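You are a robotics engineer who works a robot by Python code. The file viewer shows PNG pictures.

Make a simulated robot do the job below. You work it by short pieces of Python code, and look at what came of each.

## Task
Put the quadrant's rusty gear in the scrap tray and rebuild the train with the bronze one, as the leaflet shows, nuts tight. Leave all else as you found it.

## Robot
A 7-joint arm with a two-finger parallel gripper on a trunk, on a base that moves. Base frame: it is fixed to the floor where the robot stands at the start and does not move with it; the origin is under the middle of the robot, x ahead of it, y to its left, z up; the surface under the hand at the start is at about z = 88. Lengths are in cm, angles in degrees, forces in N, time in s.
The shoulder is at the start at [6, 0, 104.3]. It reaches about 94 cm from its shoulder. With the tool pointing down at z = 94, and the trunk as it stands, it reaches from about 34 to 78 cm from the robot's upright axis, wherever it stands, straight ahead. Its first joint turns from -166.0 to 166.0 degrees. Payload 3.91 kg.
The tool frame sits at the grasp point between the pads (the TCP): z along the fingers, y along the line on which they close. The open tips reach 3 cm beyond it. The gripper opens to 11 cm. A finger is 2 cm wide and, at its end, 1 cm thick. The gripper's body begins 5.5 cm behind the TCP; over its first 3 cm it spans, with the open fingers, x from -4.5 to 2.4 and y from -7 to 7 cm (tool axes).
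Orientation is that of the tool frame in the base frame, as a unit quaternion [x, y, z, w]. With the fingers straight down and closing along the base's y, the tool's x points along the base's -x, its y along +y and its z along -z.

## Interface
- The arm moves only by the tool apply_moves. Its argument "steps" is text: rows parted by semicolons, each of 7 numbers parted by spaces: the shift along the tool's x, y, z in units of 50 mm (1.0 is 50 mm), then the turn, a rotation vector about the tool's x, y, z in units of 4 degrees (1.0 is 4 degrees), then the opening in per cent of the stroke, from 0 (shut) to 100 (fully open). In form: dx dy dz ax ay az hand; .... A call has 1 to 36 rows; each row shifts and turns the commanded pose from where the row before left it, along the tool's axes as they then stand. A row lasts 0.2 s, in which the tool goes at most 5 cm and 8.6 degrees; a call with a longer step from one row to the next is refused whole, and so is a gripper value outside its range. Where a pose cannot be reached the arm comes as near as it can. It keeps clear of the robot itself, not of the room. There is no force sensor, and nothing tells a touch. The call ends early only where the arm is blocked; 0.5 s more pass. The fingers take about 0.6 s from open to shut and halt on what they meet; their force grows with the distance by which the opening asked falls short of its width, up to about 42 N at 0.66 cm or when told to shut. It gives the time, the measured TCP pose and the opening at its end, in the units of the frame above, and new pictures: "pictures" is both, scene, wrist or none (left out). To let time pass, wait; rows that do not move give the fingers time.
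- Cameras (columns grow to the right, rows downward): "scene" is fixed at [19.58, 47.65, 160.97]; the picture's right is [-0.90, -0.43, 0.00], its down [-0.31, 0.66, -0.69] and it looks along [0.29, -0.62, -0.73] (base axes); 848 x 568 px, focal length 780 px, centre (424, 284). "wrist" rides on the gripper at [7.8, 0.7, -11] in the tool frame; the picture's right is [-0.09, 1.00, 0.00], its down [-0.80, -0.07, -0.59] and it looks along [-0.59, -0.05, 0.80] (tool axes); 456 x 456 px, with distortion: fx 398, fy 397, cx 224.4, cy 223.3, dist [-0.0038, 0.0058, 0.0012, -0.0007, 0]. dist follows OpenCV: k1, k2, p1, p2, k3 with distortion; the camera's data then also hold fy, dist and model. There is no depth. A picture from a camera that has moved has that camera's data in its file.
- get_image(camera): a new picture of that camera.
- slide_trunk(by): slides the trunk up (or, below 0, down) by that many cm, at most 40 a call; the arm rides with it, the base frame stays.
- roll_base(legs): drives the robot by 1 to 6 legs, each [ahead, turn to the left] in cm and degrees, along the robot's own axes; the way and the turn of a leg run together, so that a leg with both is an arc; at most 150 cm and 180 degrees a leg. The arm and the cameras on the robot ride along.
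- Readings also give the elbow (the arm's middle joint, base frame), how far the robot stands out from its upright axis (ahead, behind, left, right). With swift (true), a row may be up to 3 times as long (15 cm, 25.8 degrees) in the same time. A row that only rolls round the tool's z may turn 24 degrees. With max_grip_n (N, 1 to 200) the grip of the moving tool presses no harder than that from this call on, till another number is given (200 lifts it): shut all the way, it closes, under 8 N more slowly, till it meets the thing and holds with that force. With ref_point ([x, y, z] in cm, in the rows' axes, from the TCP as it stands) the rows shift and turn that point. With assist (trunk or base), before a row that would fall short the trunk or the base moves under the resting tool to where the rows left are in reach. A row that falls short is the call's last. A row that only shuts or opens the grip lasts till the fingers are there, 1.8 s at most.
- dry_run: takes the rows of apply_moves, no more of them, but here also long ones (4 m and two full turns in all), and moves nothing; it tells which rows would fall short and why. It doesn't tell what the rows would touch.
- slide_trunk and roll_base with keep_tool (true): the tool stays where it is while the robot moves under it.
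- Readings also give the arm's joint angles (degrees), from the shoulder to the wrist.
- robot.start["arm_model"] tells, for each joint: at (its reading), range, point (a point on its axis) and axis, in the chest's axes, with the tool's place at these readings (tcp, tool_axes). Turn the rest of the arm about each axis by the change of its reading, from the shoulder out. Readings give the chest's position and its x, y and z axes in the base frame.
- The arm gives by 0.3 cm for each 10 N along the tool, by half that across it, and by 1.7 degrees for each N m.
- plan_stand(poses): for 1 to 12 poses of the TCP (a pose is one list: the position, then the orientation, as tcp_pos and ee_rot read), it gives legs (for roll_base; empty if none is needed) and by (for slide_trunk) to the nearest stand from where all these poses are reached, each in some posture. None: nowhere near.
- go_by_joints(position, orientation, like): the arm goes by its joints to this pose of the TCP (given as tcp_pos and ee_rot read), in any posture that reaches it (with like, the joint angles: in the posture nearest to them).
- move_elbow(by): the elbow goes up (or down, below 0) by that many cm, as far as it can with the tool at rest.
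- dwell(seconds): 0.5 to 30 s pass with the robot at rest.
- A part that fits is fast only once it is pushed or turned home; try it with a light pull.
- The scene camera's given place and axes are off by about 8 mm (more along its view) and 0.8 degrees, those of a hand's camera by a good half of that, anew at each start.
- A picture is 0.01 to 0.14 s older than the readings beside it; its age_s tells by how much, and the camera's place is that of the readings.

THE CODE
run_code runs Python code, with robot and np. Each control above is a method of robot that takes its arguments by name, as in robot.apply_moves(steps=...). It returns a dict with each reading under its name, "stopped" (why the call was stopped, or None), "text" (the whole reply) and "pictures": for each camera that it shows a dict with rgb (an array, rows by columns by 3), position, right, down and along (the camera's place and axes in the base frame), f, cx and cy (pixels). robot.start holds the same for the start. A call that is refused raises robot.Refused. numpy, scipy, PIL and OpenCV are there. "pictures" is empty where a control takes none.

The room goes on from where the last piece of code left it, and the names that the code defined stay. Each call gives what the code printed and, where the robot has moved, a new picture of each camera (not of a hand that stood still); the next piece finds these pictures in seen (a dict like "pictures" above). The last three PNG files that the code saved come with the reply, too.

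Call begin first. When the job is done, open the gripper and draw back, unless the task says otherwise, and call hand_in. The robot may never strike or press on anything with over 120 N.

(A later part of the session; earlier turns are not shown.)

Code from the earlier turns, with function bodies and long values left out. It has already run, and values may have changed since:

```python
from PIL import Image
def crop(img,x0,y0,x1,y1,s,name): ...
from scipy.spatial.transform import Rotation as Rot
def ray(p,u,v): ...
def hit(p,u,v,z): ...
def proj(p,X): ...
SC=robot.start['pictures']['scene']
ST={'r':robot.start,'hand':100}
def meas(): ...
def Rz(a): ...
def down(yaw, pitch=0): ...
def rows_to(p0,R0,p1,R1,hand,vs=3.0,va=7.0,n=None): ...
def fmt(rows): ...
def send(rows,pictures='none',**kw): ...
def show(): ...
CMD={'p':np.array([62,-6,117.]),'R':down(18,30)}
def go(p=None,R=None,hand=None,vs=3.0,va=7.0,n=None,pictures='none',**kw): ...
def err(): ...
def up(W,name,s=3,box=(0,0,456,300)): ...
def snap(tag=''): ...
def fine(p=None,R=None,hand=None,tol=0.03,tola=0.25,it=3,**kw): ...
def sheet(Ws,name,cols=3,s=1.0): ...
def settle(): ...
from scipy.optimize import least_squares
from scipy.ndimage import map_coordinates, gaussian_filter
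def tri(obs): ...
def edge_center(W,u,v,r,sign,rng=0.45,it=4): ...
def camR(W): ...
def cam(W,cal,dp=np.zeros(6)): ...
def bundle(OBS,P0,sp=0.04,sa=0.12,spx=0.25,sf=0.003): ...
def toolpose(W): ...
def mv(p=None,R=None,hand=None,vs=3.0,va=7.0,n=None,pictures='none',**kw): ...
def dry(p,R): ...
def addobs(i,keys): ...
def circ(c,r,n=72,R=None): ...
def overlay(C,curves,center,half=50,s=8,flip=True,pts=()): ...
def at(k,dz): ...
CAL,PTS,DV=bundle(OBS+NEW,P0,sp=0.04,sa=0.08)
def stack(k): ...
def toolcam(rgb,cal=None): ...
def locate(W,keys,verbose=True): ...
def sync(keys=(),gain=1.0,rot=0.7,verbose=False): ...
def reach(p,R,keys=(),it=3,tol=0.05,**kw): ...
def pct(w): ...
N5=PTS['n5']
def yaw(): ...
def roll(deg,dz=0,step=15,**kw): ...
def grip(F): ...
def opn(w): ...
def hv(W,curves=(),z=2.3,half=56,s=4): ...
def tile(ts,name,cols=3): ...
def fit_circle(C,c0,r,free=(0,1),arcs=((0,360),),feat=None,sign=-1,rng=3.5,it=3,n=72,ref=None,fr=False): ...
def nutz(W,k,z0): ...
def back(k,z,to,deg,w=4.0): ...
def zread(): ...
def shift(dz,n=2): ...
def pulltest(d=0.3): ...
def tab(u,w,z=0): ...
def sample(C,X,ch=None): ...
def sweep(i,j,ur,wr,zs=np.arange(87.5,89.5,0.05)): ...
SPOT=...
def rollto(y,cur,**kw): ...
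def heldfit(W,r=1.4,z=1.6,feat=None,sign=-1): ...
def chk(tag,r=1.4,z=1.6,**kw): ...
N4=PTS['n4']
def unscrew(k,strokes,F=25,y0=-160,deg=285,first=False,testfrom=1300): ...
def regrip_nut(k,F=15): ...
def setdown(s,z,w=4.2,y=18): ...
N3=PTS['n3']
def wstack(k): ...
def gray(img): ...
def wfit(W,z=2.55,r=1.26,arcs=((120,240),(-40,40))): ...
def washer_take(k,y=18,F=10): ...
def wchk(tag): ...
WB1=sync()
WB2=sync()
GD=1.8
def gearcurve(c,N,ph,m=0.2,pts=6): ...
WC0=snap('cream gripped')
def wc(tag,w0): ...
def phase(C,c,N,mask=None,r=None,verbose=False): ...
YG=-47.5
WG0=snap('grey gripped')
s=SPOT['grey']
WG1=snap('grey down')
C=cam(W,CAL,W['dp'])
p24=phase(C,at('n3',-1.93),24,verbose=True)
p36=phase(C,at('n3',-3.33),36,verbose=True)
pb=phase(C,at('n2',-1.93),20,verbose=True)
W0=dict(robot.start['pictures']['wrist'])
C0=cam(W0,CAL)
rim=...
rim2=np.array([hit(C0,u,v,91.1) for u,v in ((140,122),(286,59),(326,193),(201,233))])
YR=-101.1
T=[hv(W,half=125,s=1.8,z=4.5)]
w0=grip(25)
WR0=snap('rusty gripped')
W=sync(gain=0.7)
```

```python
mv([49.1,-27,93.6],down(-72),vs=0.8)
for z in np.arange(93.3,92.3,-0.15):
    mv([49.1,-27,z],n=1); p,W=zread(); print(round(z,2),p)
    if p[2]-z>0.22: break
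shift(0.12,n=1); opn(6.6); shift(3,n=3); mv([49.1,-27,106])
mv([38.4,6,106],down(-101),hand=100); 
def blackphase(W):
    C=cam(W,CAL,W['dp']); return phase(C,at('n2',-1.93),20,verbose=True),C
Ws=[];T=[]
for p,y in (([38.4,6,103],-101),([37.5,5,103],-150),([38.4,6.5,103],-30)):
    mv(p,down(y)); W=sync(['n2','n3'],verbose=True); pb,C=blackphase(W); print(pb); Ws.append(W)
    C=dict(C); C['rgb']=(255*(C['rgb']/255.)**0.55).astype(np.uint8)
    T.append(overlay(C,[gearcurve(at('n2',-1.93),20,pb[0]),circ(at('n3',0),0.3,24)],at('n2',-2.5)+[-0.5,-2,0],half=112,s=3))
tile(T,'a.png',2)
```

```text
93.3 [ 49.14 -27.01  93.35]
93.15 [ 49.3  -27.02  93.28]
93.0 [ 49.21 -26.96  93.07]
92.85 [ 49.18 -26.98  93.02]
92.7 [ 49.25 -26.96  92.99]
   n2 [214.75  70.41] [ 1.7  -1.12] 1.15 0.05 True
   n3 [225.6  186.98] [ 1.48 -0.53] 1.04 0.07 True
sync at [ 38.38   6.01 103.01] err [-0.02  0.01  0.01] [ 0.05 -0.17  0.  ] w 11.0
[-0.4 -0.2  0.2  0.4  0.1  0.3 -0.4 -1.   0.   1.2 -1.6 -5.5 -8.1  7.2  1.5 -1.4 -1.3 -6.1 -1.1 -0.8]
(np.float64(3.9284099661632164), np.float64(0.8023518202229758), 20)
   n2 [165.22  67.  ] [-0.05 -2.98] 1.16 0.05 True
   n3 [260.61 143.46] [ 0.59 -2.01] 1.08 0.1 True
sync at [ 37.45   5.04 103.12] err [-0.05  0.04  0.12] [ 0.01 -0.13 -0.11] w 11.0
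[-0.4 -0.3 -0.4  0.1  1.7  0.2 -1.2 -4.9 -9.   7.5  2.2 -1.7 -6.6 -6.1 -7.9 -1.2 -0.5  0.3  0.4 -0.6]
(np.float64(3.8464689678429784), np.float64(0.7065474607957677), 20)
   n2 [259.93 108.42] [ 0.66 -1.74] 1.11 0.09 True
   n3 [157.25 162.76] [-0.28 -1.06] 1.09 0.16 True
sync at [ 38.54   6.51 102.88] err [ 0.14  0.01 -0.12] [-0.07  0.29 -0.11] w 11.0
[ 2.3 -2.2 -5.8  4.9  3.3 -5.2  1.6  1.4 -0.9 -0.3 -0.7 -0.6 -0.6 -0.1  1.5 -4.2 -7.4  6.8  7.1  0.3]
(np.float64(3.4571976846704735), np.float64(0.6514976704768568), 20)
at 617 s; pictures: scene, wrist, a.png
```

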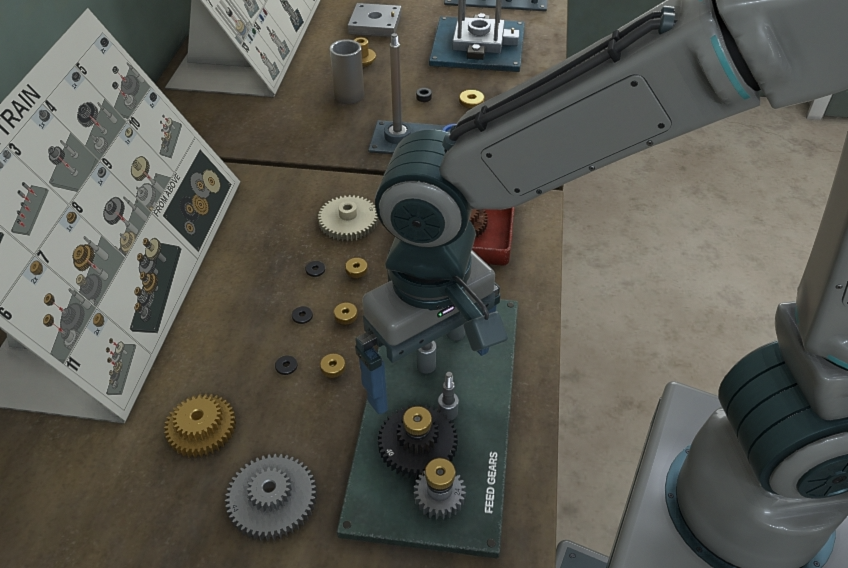

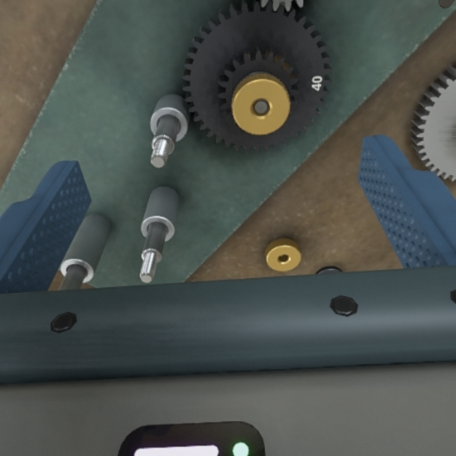

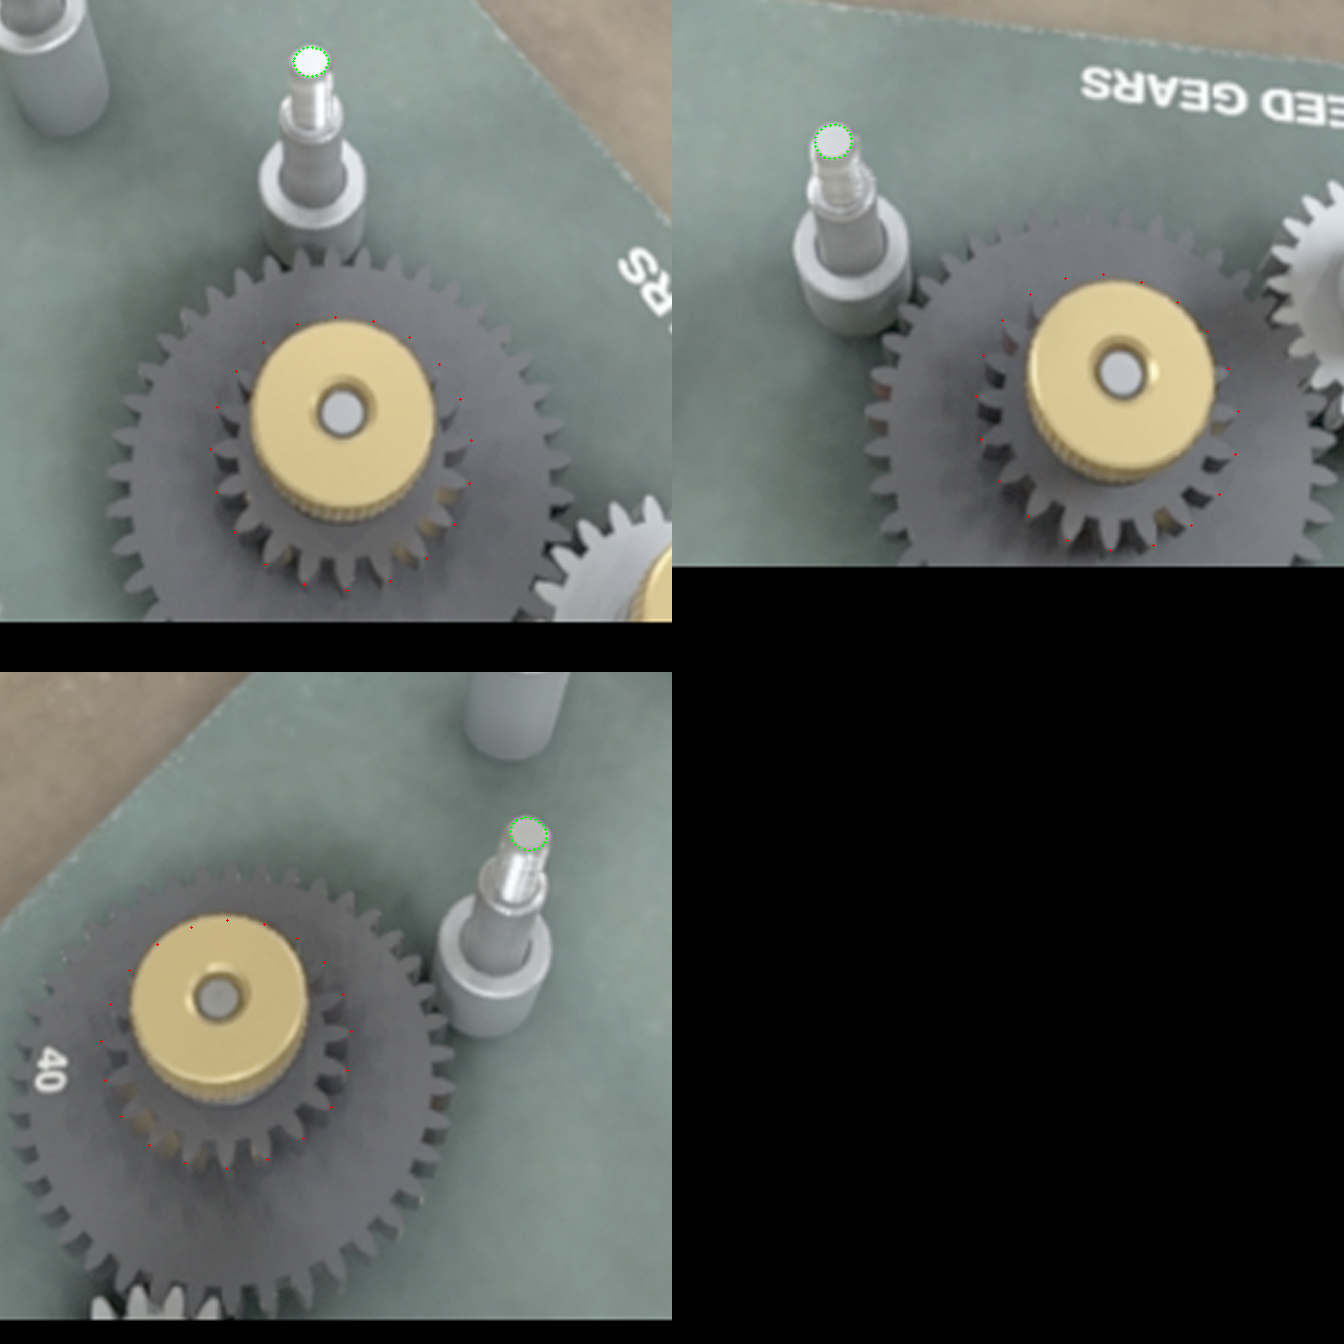

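```python
def gearfit(C,c,N,it=4,mask=None,verbose=False):
    c=np.array(c,float); r=0.1*N+0.04
    th=np.linspace(0,2*np.pi,N*24,endpoint=False); e=np.stack([np.cos(th),np.sin(th),0*th],1); img=C['rgb'].astype(float)
    for k in range(it):
        def samp(rr):
            q=proj(C,c+rr*e); return np.stack([map_coordinates(img[...,i],[q[:,1],q[:,0]],order=1,mode='nearest') for i in range(3)],1),q
        a,q=samp(r); b,qb=samp(0.1*N-0.36)
        s=np.exp(-np.linalg.norm(a-b,axis=1)/(np.linalg.norm(b,axis=1)+20)/0.15)
        blue=lambda x:(x[:,2]>x[:,0]*1.45)&(x[:,2]>35)
        ok=(q[:,0]>2)&(q[:,0]<453)&(q[:,1]>2)&(q[:,1]<268)&~blue(a)&~blue(b)
        if mask is not None: ok&=mask(np.degrees(th))
        ok=ok.reshape(N,24).all(1); zs=(s*np.exp(1j*N*th)).reshape(N,24).mean(1)[ok]; t=th.reshape(N,24).mean(1)[ok]
        w=np.minimum(np.abs(zs)/0.15,1); ph0=np.angle(zs.sum())/N
        def f(x): return w*np.angle(zs*np.exp(-1j*N*(x[0]+(-np.sin(t)*x[1]+np.cos(t)*x[2])/r)))/N*r
        so=least_squares(f,[ph0,0,0],loss='cauchy',f_scale=0.015); c[:2]+=so.x[1:]
    return c,(np.degrees(so.x[0])+180/N)%(360/N)-180/N,np.median(np.abs(so.fun)),int(ok.sum())
def fmtg(g): return 'c %s ph %.2f res %.3f n %d'%(np.round(g[0],3),g[1],g[2],g[3])
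for W,uv in ((WB1,(456-603/3,300-443/3)),(WB2,(456-498/3,300-669/3))):
    C=cam(W,CAL); c=hit(C,*uv,90.72); print(c); g=gearfit(C,c,24); print(fmtg(g)); print(fmtg(gearfit(C,g[0]-[0,0,1.4],36)))
for W in (WR0,):
    C=toolcam(W['rgb']); print('rusty in hand',fmtg(gearfit(C,[0,0,1.8],24)),fmtg(gearfit(C,[0,0,3.2],36)))
C=toolcam(WG0['rgb']); print('grey in hand',fmtg(gearfit(C,[0,0,1.8],20)),fmtg(gearfit(C,[0,0,3.2],44)))
C=toolcam(WC0['rgb']); print('cream in hand',fmtg(gearfit(C,[0,0,3.2],40)))
```

```text
[62.1  15.46 90.72]
c [62.07 15.4  90.72] ph 0.24 res 0.002 n 24
c [62.07 15.4  89.32] ph -4.69 res 0.009 n 36
[62.14 15.3  90.72]
c [62.09 15.36 90.72] ph 0.28 res 0.002 n 24
c [62.09 15.36 89.32] ph -4.69 res 0.005 n 27
rusty in hand c [ 0.03 -0.03  1.8 ] ph -7.22 res 0.010 n 24 c [ 0.03 -0.02  3.2 ] ph 2.47 res 0.010 n 25
grey in hand c [ 0.01 -0.04  1.8 ] ph -8.12 res 0.010 n 19 c [-0.01  0.    3.2 ] ph -0.65 res 0.004 n 32
cream in hand c [ 0.06 -0.01  3.2 ] ph 1.45 res 0.004 n 28
at 617 s; pictures: none, as the robot has not moved
```

```python
B=np.array([62.08,15.38]); YB=7.76
mv([45,10,105],down(-10),hand=pct(6.6)); mv([B[0],B[1],102],down(YB)); 
def center_on(N,zrel,p,y,it=3,tol=0.04):
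    # servo the hand onto a gear lying at rest; zrel = tool z of that gear face
    for i in range(it):
        settle(); W=snap(); g=gearfit(toolcam(W['rgb']),[0,0,zrel],N); pm,Rm=toolpose(W); print(fmtg(g),pm)
        d=CMD['R'].apply([g[0][0],g[0][1],0])
        if np.linalg.norm(d)<tol: break
        mv(CMD['p']+0.7*d,n=2)
    return W,g
W=reach([B[0],B[1],95.2],down(YB),it=1,vs=1.5)
print(fmtg(gearfit(cam(W,CAL),[B[0],B[1],90.72],24)))
W=reach([B[0],B[1],92.52],down(YB),it=2,tol=0.07,vs=0.8)
W,g=center_on(24,1.8,None,YB); T=[hv(W,half=112,s=2,z=4)]
w0=grip(25); print(w0); W=snap(); C=toolcam(W['rgb']); print(fmtg(gearfit(C,[0,0,1.8],24)),fmtg(gearfit(C,[0,0,3.2],36))); T.append(hv(W,half=112,s=2,z=4))
shift(0.8,n=3); settle(); W=snap(); C=toolcam(W['rgb']); print(fmtg(gearfit(C,[0,0,1.8],24)),fmtg(gearfit(C,[0,0,3.2],36))); T.append(hv(W,half=112,s=2,z=4)); tile(T,'a.png')
```

```text
sync at [62.05 15.29 95.24] err [-0.03 -0.09  0.04] [ 0.25  0.17 -0.16] w 6.6
c [62.06 15.38 90.72] ph 0.08 res 0.004 n 24
sync at [62.06 15.42 92.53] err [-0.02  0.04  0.01] [-0.26 -0.09 -0.14] w 6.6
sync at [62.3  15.44 92.55] err [0.22 0.06 0.03] [0.15 0.13 0.44] w 6.6
c [-0.12 -0.03  1.8 ] ph 7.34 res 0.006 n 24 [61.93 15.49 92.48]
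c [-0.09  0.05  1.8 ] ph 7.33 res 0.005 n 24 [62.03 15.36 92.45]
c [ 0.09 -0.01  1.8 ] ph 7.35 res 0.005 n 24 [62.11 15.41 92.53]
5.07
c [-0.01  0.    1.8 ] ph 7.29 res 0.006 n 24 c [-0.02 -0.02  3.2 ] ph 2.61 res 0.006 n 24
c [-0.01  0.    1.8 ] ph 7.31 res 0.005 n 24 c [-0.02 -0.02  3.2 ] ph 2.65 res 0.006 n 24
at 632 s; pictures: scene, wrist, a.png
```

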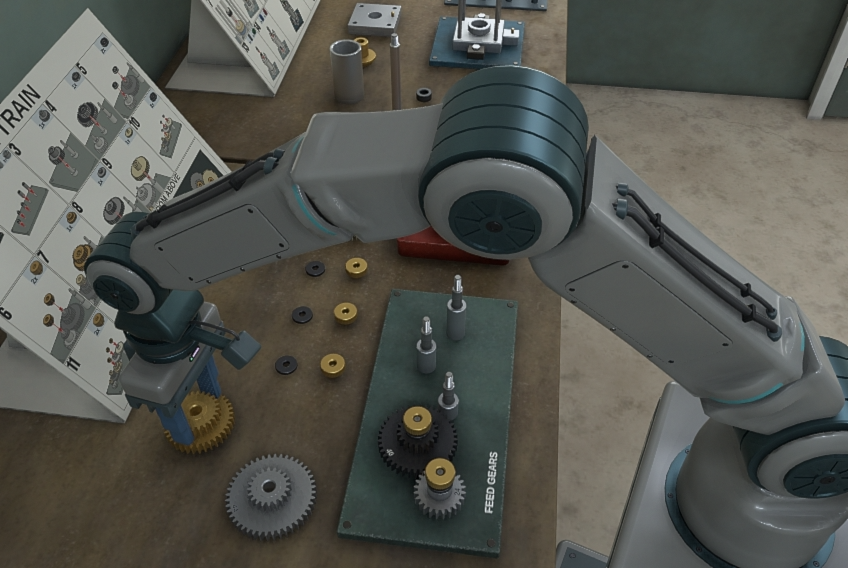

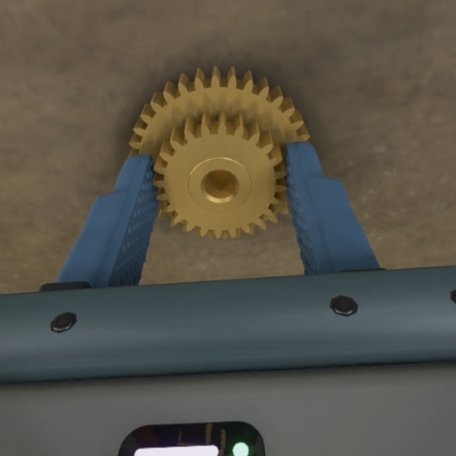

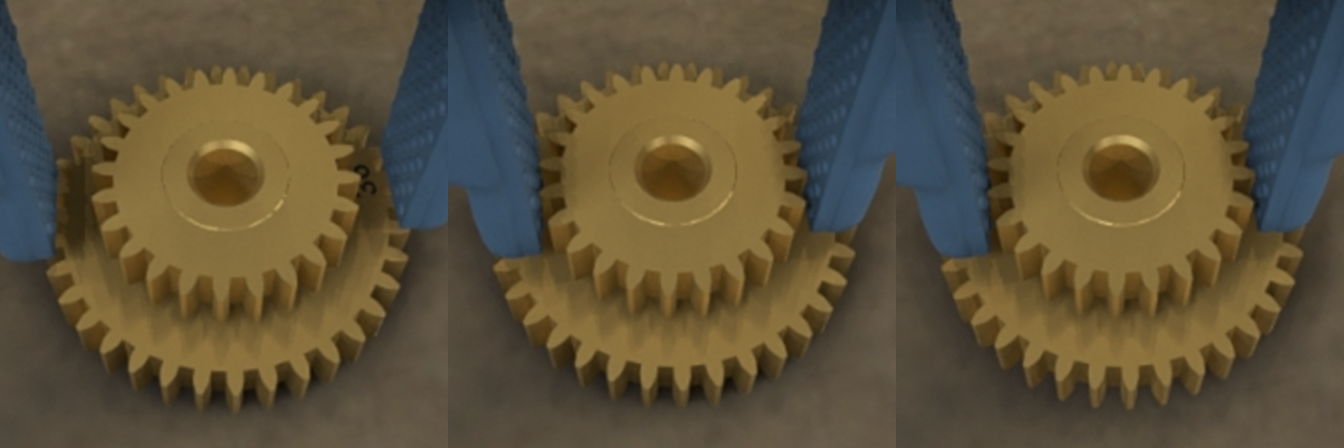

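```python
YI=-71.0
mv([61,14.5,97],vs=1); mv([52,9,104],down(-30),vs=1); wc('a',w0); mv([N3[0],N3[1],104],down(YI),vs=1); wc('b',w0)
W=reach([N3[0],N3[1],101.4],down(YI),['n2'],it=3,tol=0.06,vs=0.7)
W=sync(['n2'],gain=0,rot=0,verbose=True); C=toolcam(W['rgb']); print(fmtg(gearfit(C,[0,0,1.8],24)),fmtg(gearfit(C,[0,0,3.2],36)))
```

```text
a 5.07 [51.77, 9.05, 103.98]
b 5.07 [37.69, 3.22, 103.87]
sync at [ 37.66   3.18 101.34] err [-0.21  0.1  -0.06] [-0.24 -0.19  0.14] w 5.07
sync at [ 37.82   3.08 101.41] err [-0.05  0.01  0.01] [0.17 0.03 0.06] w 5.07
   n2 [281.64  18.08] [-1.8   0.26] 1.18 0.08 True
sync at [ 37.82   3.09 101.41] err [-0.05  0.02  0.01] [0.17 0.02 0.06] w 5.07
c [-0.02 -0.04  1.8 ] ph -6.87 res 0.012 n 24 c [-0.02 -0.01  3.2 ] ph 2.29 res 0.007 n 25
at 643 s; pictures: scene, wrist
```

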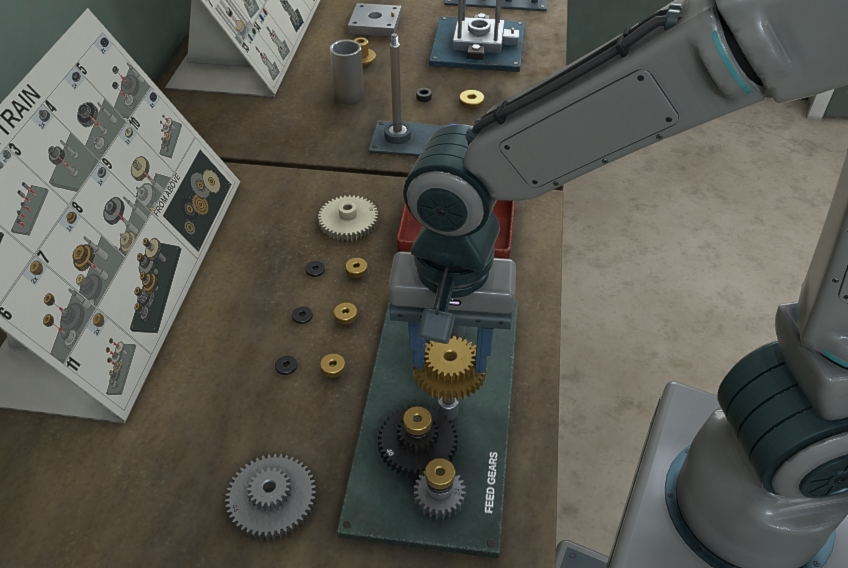

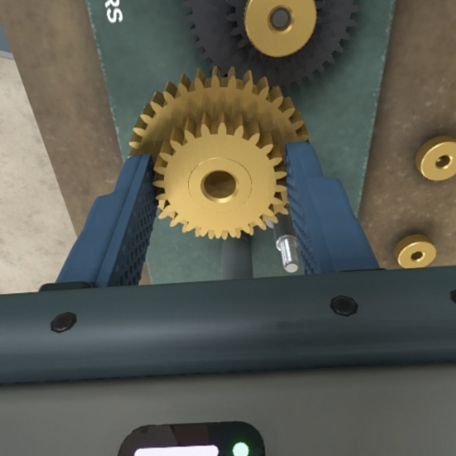

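```python
def descend(ztarget,step=0.3,lim=0.27,every=2,**hk):
    T=[];i=0
    while CMD['p'][2]>ztarget+1e-6:
        d=min(step,CMD['p'][2]-ztarget); shift(-d,n=2); p,W=zread(); e=p-CMD['p']; er=np.degrees((toolpose(W)[1]*CMD['R'].inv()).as_rotvec())
        print('%.2f'%CMD['p'][2],e,er); i+=1
        if i%every==0: T.append(hv(W,**hk))
        if e[2]>lim: print('held up'); T.append(hv(W,**hk)); break
    return T
T=descend(97.75,every=2,half=125,s=1.8,z=4.5); tile(T[-6:],'a.png')
```

```text
101.10 [-0.08  0.02 -0.04] [0.23 0.02 0.11]
100.80 [-0.11 -0.01 -0.1 ] [ 0.18 -0.03  0.05]
100.50 [ 0.09 -0.05 -0.05] [0.19 0.05 0.11]
100.20 [ 0.01 -0.01 -0.04] [0.22 0.05 0.07]
99.90 [ 0.08 -0.08  0.04] [0.25 0.02 0.11]
99.60 [ 0.05 -0.04 -0.12] [0.29 0.01 0.11]
99.30 [-0.02 -0.08 -0.03] [0.24 0.07 0.08]
99.00 [ 0.06  0.   -0.11] [ 0.2  -0.04  0.05]
98.70 [-0.04 -0.03 -0.14] [ 0.5  -0.08  0.15]
98.40 [-0.07  0.05 -0.05] [0.49 0.02 0.13]
98.10 [-0.04  0.04 -0.04] [ 0.26 -0.03  0.01]
97.80 [-0.06 -0.02 -0.02] [ 0.34 -0.15  0.05]
97.75 [0.02 0.03 0.03] [ 0.3  -0.19  0.11]
at 652 s; pictures: scene, wrist, a.png
```

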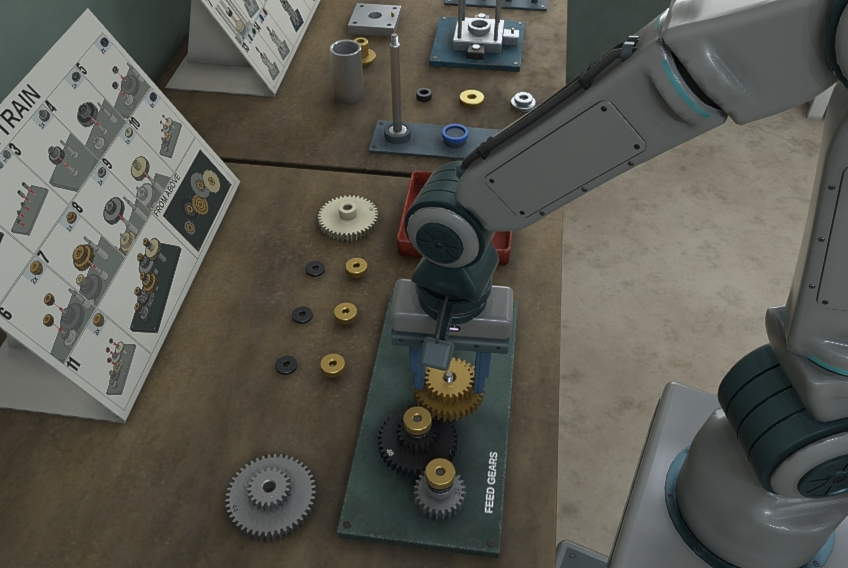

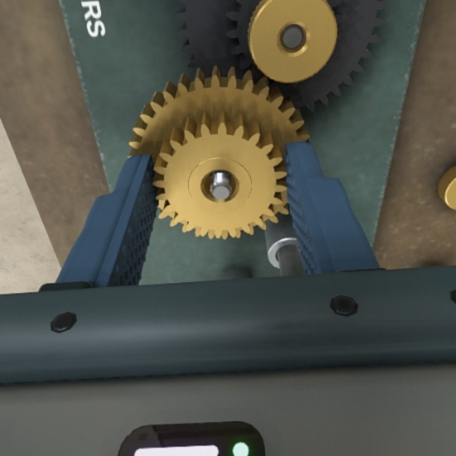

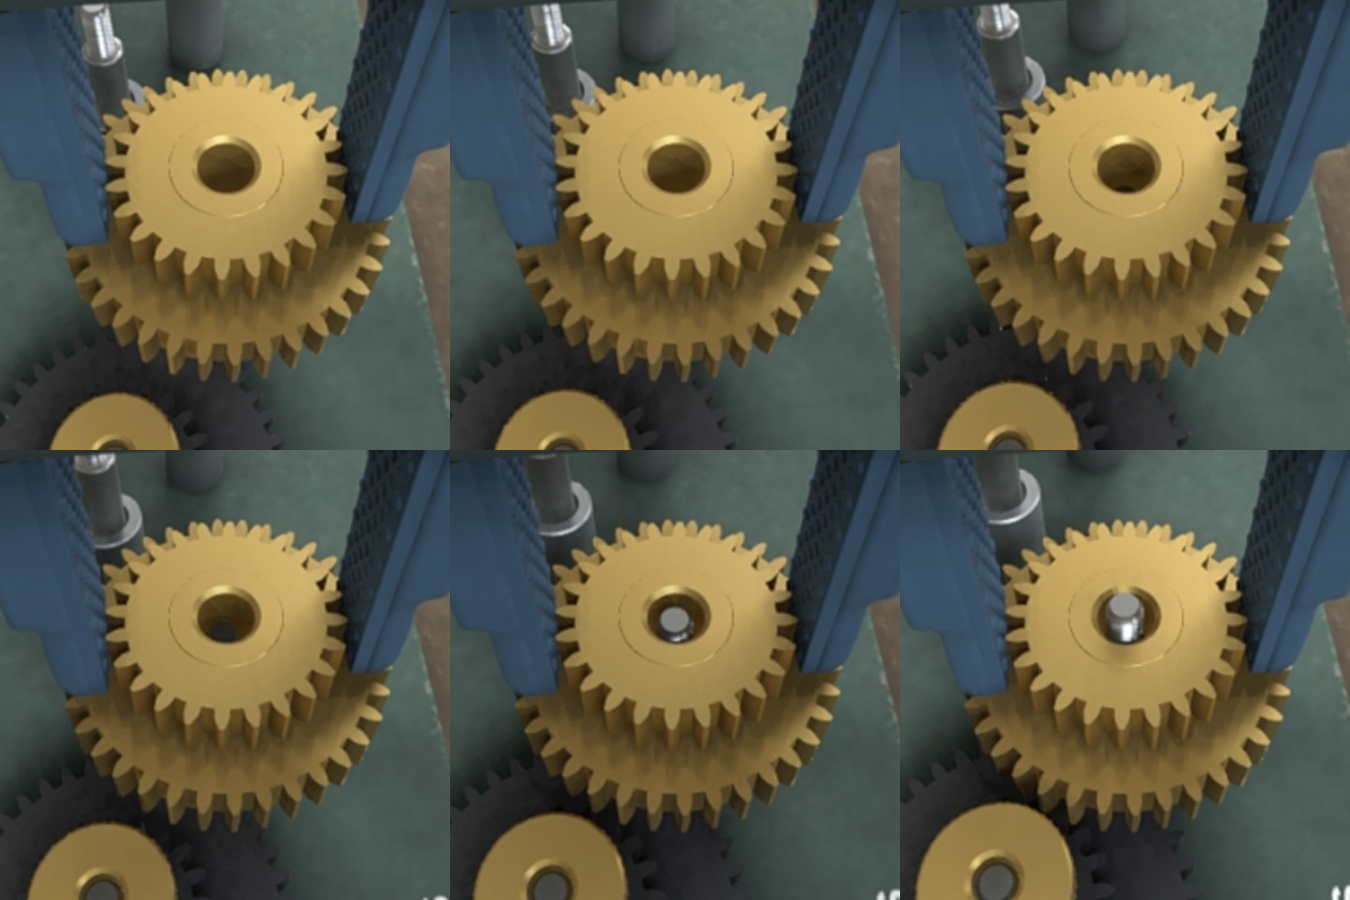

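```python
T=descend(96.15,step=0.2,lim=0.22,every=2,half=125,s=1.8,z=4.5); tile(T[-6:],'a.png')
```

```text
97.55 [ 0.   -0.04 -0.01] [0.23 0.09 0.09]
97.35 [ 0.1  -0.09  0.03] [0.34 0.11 0.11]
97.15 [ 0.08  0.06 -0.02] [ 0.26 -0.07  0.04]
96.95 [ 0.02 -0.02  0.01] [ 0.21  0.15 -0.01]
96.75 [ 0.13 -0.   -0.03] [0.34 0.06 0.12]
96.55 [-0.03 -0.03  0.02] [0.33 0.03 0.07]
96.35 [0.01 0.01 0.01] [ 0.3  -0.14  0.04]
96.15 [0.02 0.01 0.2 ] [ 0.21 -0.07  0.05]
at 657 s; pictures: scene, wrist, a.png
```

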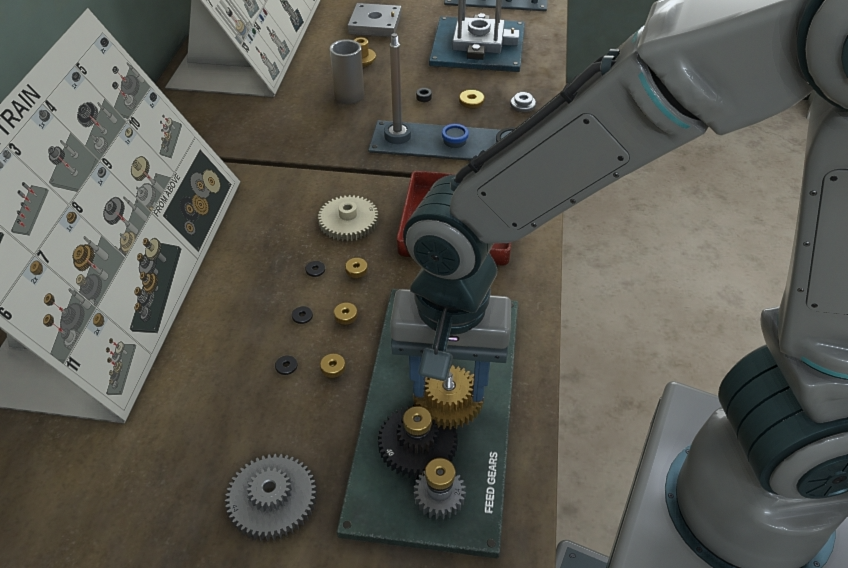

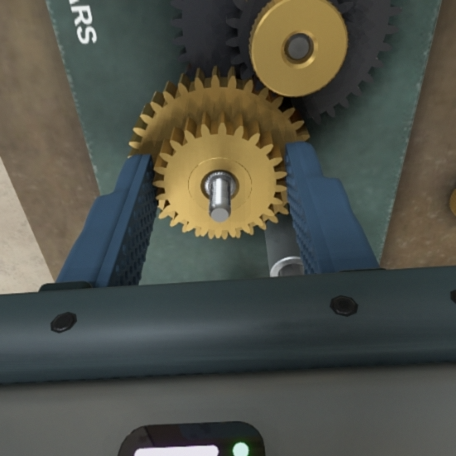

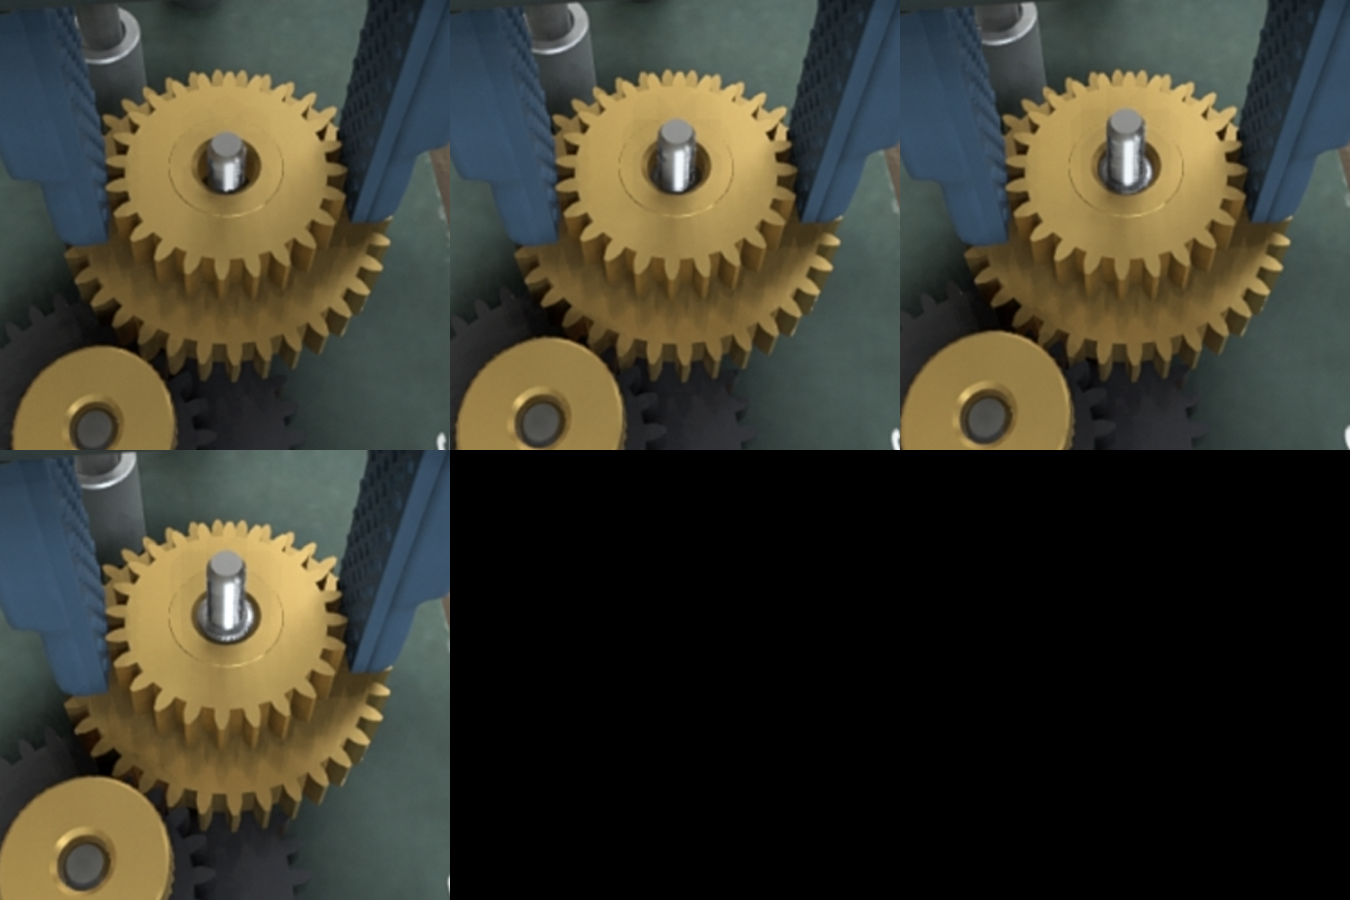

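```python
shift(0.12,n=1); opn(6.6); shift(2,n=3)
mv([N3[0],N3[1]+1,102.5],down(-71)); W=sync(['n2'],verbose=True); C=cam(W,CAL,W['dp'])
gb=gearfit(C,at('n3',-1.93),24); print(fmtg(gb)); print(fmtg(gearfit(C,at('n3',-3.33),36))); print(phase(C,at('n2',-1.93),20))
T=[overlay(C,[gearcurve(gb[0],24,gb[1])],at('n3',-3)+[0.4,1,0],half=112,s=3)]
mv([N3[0],N3[1]+1,105],down(-71)); s=SPOT['grey']; mv([s[0],s[1],104],down(YG),hand=pct(5.8))
W=reach([s[0],s[1],95.2],down(YG),it=1,vs=1.5)
g=gearfit(cam(W,CAL),[s[0],s[1],90.72],20); print(fmtg(g))
W=reach([g[0][0],g[0][1],92.52],down(YG),it=1,tol=0.07,vs=0.8)
W,g=center_on(20,1.8,None,YG,tol=0.06)
w0=grip(25); print(w0)
shift(0.8,n=3); settle(); W=snap(); C=toolcam(W['rgb']); g20=gearfit(C,[0,0,1.8],20); g44=gearfit(C,[0,0,3.2],44); print(fmtg(g20),fmtg(g44)); T.append(hv(W,half=112,s=3,z=4.5)); tile(T,'a.png',2)
```

```text
n2 [271.65  33.6 ] [0.11 0.26] 1.17 0.07 True
sync at [ 37.8    3.87 102.43] err [-0.07 -0.2  -0.07] [ 0.27  0.04 -0.02] w 6.56
c [37.86  3.06 94.52] ph -3.34 res 0.006 n 24
c [37.86  3.06 93.12] ph -3.35 res 0.004 n 36
(np.float64(3.8520271143283997), np.float64(0.6628333142154996), 12)
sync at [50.55 19.69 95.38] err [0.12 0.15 0.18] [-0.11 -0.4  -0.28] w 5.77
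c [50.42 19.4  90.72] ph -2.68 res 0.005 n 20
sync at [50.46 19.34 92.42] err [ 0.05 -0.06 -0.1 ] [0.04 0.1  0.11] w 5.77
c [0.04 0.01 1.8 ] ph -8.81 res 0.007 n 20 [50.47 19.4  92.47]
4.28
c [ 0.01 -0.01  1.8 ] ph -8.85 res 0.008 n 20 c [ 0.01 -0.01  3.2 ] ph -0.58 res 0.003 n 32
at 671 s; pictures: scene, wrist, a.png
```

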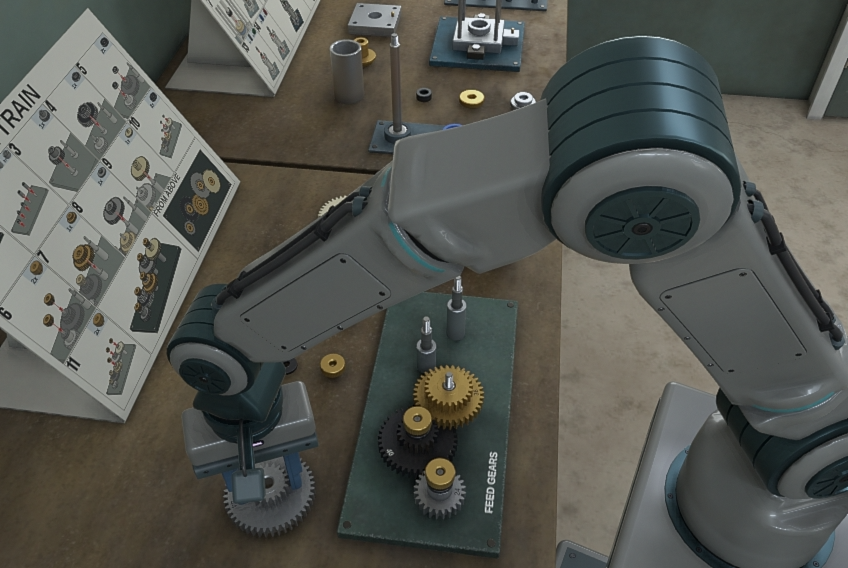

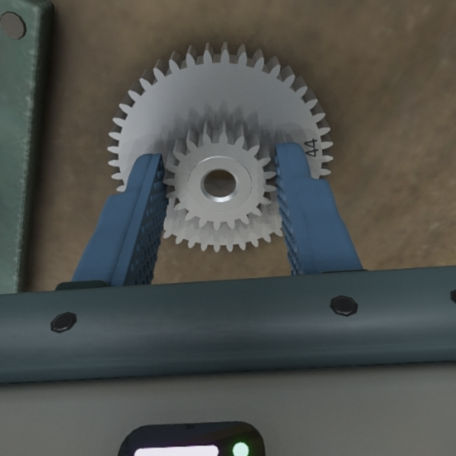

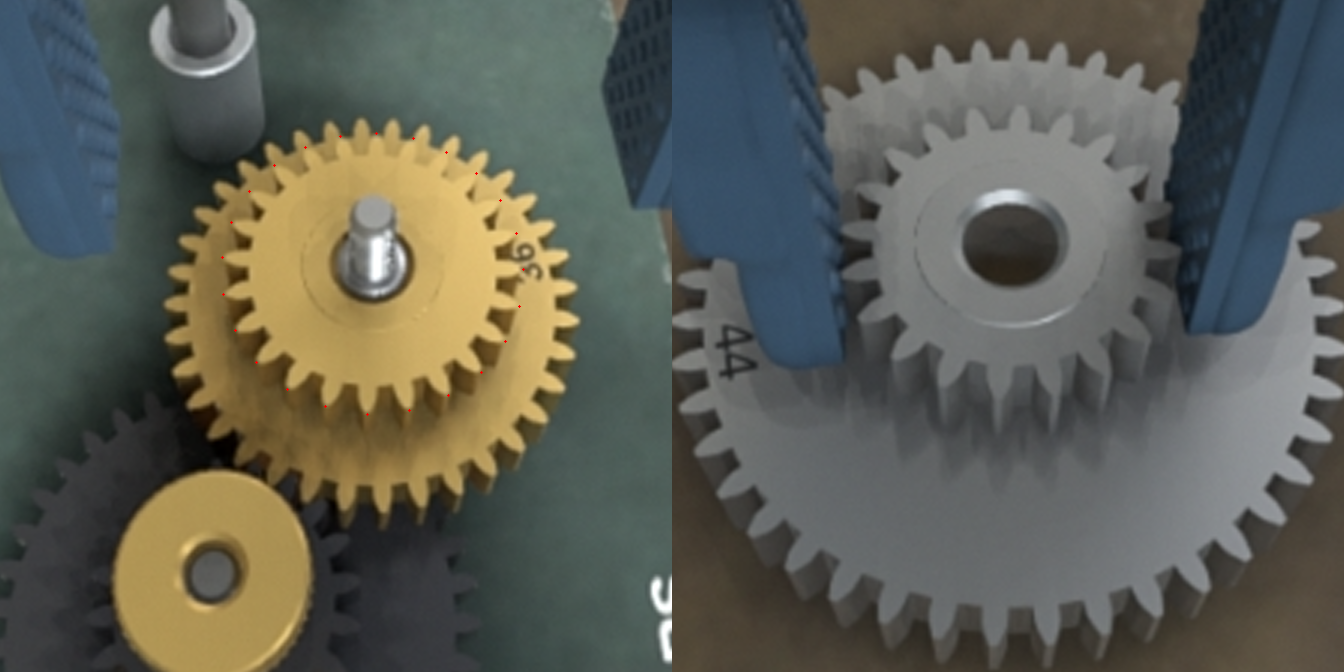

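```python
YG2=-47.55
mv([51,17,97],vs=1); mv([50.5,5,105],vs=1); wc('a',w0); mv([N4[0],N4[1],105],down(YG2),vs=1); wc('b',w0)
W=reach([N4[0],N4[1],102.8],down(YG2),['n2','s3'],it=3,tol=0.06,vs=0.7)
T=descend(99.2,every=3,half=135,s=1.66,z=5.2); 
if CMD['p'][2]<99.21 and abs(zread()[0][2]-99.2)<0.2: T+=descend(97.55,step=0.2,lim=0.22,every=3,half=135,s=1.66,z=5.2)
tile(T[-6:],'a.png')
```

```text
a 4.28 [50.42, 4.91, 104.89]
b 4.28 [42.56, -1.7, 104.93]
sync at [ 42.65  -1.84 102.81] err [-0.06 -0.11  0.01] [0.04 0.13 0.13] w 4.28
sync at [ 42.65  -1.76 102.78] err [-0.07 -0.03 -0.02] [0.06 0.11 0.11] w 4.28
sync at [ 42.75  -1.66 102.78] err [ 0.04  0.07 -0.02] [0.04 0.14 0.15] w 4.28
102.50 [-0.    0.05 -0.01] [0.04 0.16 0.2 ]
102.20 [-0.05 -0.03  0.09] [0.03 0.08 0.16]
101.90 [-0.05  0.03 -0.05] [0.06 0.15 0.12]
101.60 [-0.07 -0.02 -0.03] [0.03 0.13 0.06]
101.30 [ 0.03 -0.09  0.02] [0.02 0.17 0.09]
101.00 [-0.16 -0.08  0.07] [0.04 0.17 0.1 ]
100.70 [-0.05 -0.05 -0.07] [0.06 0.13 0.1 ]
100.40 [-0.09 -0.   -0.02] [0.03 0.09 0.06]
100.10 [-0.05 -0.04 -0.03] [-0.01  0.14  0.18]
99.80 [ 0.12 -0.02  0.04] [0.06 0.13 0.11]
99.50 [ 0.08 -0.05  0.07] [0.02 0.15 0.04]
99.20 [ 0.01 -0.06  0.05] [0.11 0.1  0.07]
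99.00 [-0.03 -0.03  0.02] [0.05 0.12 0.04]
98.80 [0.   0.02 0.04] [0.07 0.19 0.08]
98.60 [ 0.04 -0.07 -0.11] [0.04 0.17 0.1 ]
98.40 [ 0.02 -0.11 -0.05] [0.07 0.17 0.12]
98.20 [ 0.03 -0.   -0.02] [-0.19  0.07 -0.26]
98.00 [0.03 0.01 0.1 ] [-0.23  0.03 -0.21]
97.80 [ 0.   -0.03 -0.08] [-0.18  0.06 -0.25]
97.60 [0.01 0.01 0.08] [-0.13 -0.02 -0.19]
97.55 [-0.02 -0.    0.13] [-0.11 -0.08 -0.2 ]
at 697 s; pictures: scene, wrist, a.png
```

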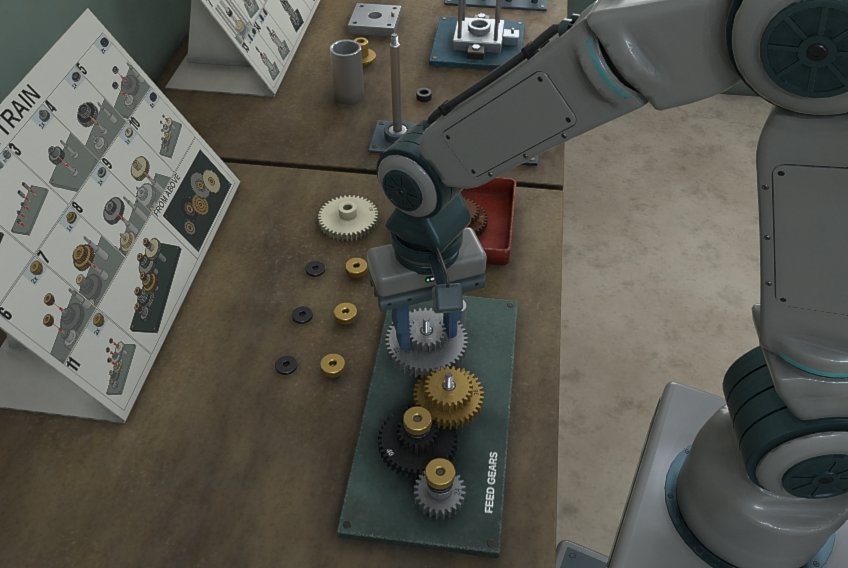

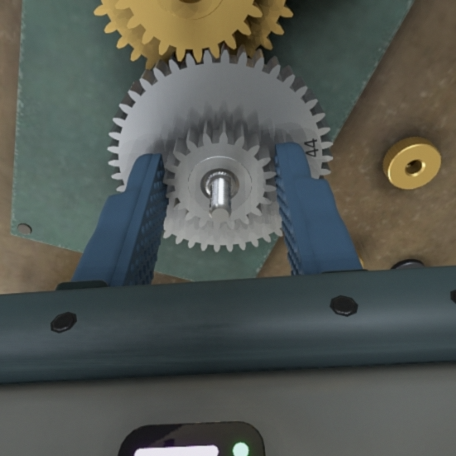

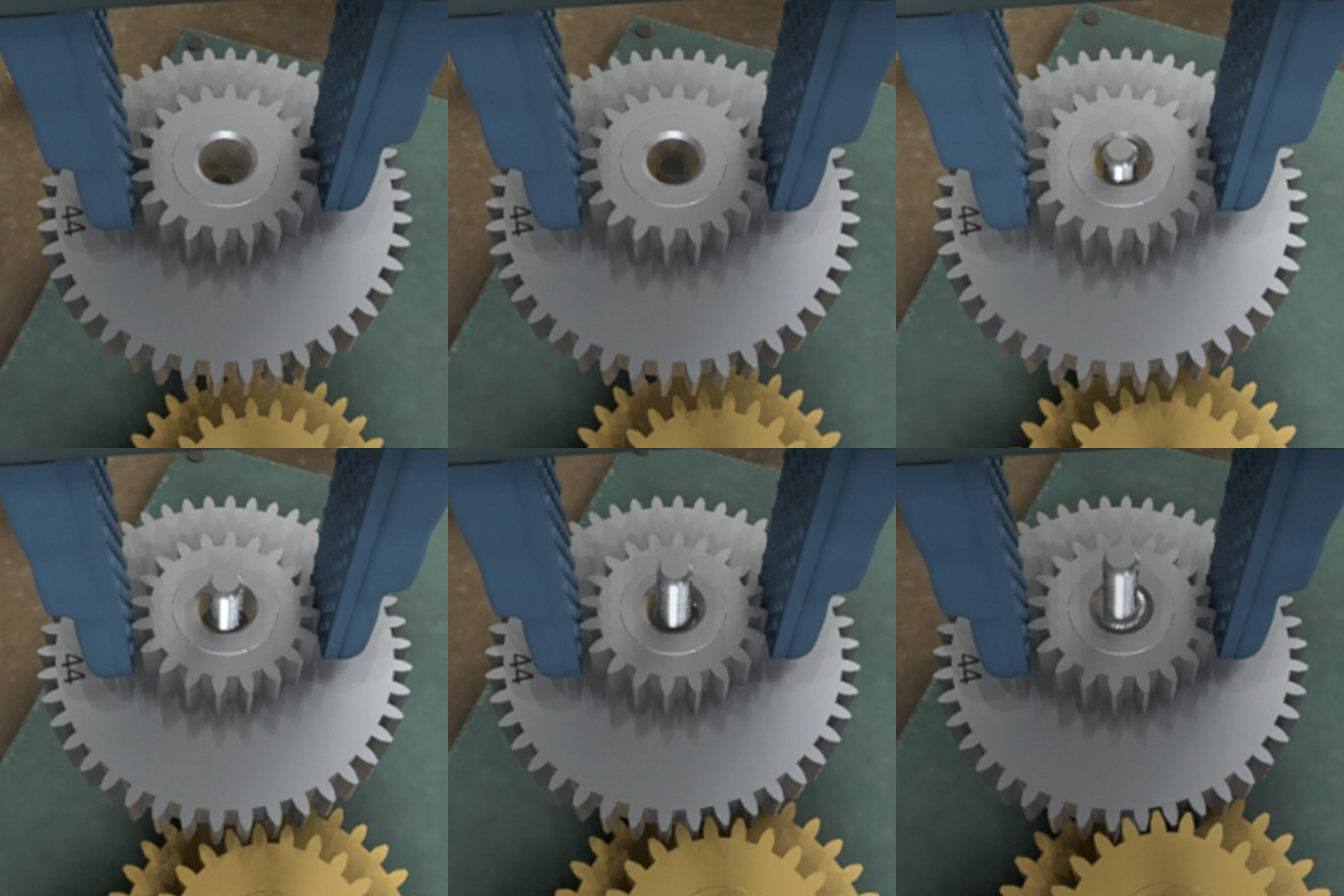

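```python
shift(0.1,n=1); opn(5.8); shift(2,n=3)
mv([N4[0],N4[1],103],down(YG2)); W=sync(['n3'],verbose=True); C=cam(W,CAL,W['dp'])
g4=gearfit(C,at('n4',-1.93),20); print(fmtg(g4)); print(fmtg(gearfit(C,at('n4',-3.33),44)))
T=[overlay(C,[gearcurve(g4[0],20,g4[1])],at('n4',-3)+[-1,1,0],half=112,s=3)]
mv([N4[0],N4[1],105]); s=SPOT['cream']; mv([s[0],s[1],104],down(-9),hand=pct(4.2))
W=reach([s[0],s[1],95.2],down(-9),it=1,vs=1.5)
g=gearfit(cam(W,CAL),[s[0],s[1],89.32],40); print(fmtg(g))
W=reach([g[0][0],g[0][1],92.52],down(-9),it=1,tol=0.07,vs=0.8)
W,g=center_on(40,3.2,None,-9,tol=0.06)
w0=grip(20); print(w0)
shift(0.8,n=3); settle(); W=snap(); C=toolcam(W['rgb']); g40=gearfit(C,[0,0,3.2],40); print(fmtg(g40)); T.append(hv(W,[circ([0,0,1.8],0.62),circ([0,0,3.2],4.2,160)],half=112,s=3,z=4.5)); tile(T,'a.png',2)
```

```text
sync at [ 42.76  -1.81 102.87] err [ 0.05 -0.08 -0.13] [-0.13  0.03 -0.24] w 5.81
c [42.75 -1.75 95.91] ph -2.98 res 0.006 n 20
c [42.75 -1.76 94.51] ph 1.88 res 0.003 n 42
sync at [ 63.57 -21.31  95.41] err [-0.14  0.04  0.21] [-0.11 -0.14 -0.1 ] w 4.18
c [ 63.71 -21.36  89.32] ph -1.08 res 0.003 n 30
sync at [ 63.72 -21.27  92.53] err [0.01 0.1  0.01] [-0.13 -0.1  -0.17] w 4.18
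c [ 0.05 -0.04  3.2 ] ph 1.27 res 0.003 n 29 [ 63.71 -21.33  92.58]
2.44
c [ 0.05 -0.01  3.2 ] ph 1.24 res 0.003 n 28
at 713 s; pictures: scene, wrist, a.png
```

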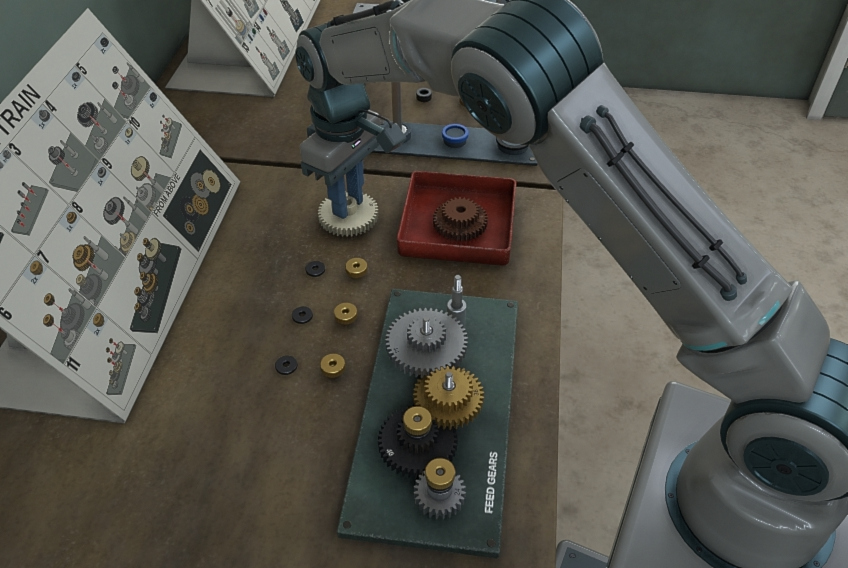

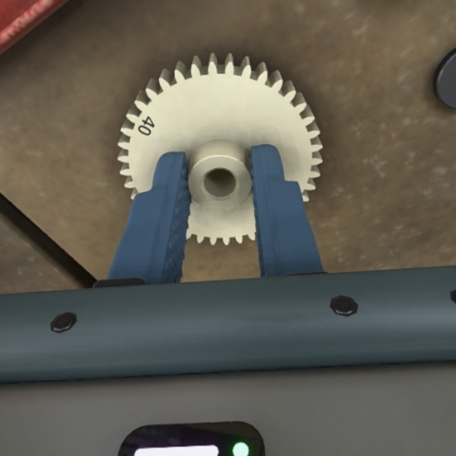

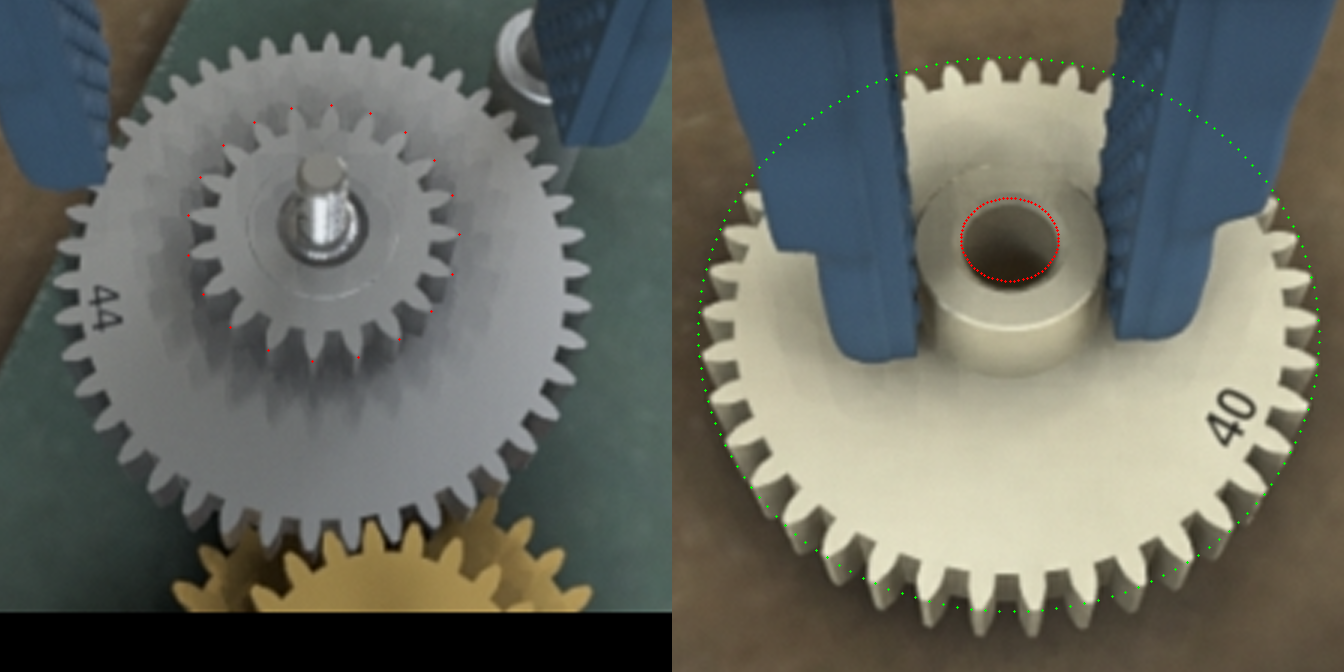

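```python
YC=-71.93
mv([63,-20.5,97.5],vs=1); mv([52,-13,105.5],down(-40),vs=1); wc('a',w0); mv([N5[0],N5[1],105.5],down(YC),vs=1); wc('b',w0)
tgt=N5+down(YC).apply([-0.03,0,0])
W=reach([tgt[0],tgt[1],104.2],down(YC),['s4'],it=3,tol=0.06,vs=0.7)
print(fmtg(gearfit(toolcam(W['rgb']),[0,0,3.2],40)))
T=descend(100.6,every=3,half=135,s=1.66,z=5.2); 
if CMD['p'][2]<100.61 and abs(zread()[0][2]-100.6)<0.2: T+=descend(98.95,step=0.2,lim=0.22,every=3,half=135,s=1.66,z=5.2)
tile(T[-6:],'a.png')
```

```text
a 0.01 [52.03, -13.21, 105.6]
Traceback (most recent call last):
  File "code58", line 3, in <module>
    mv([63,-20.5,97.5],vs=1); mv([52,-13,105.5],down(-40),vs=1); wc('a',w0); mv([N5[0],N5[1],105.5],down(YC),vs=1); wc('b',w0)
                                                                 ~~^^^^^^^^
  File "code42", line 4, in wc
    if abs(w-w0)>0.15: raise RuntimeError('grip changed')
                       ^^^^^^^^^^^^^^^^^^^^^^^^^^^^^^^^^^
RuntimeError: grip changed
at 718 s; pictures: scene, wrist
```

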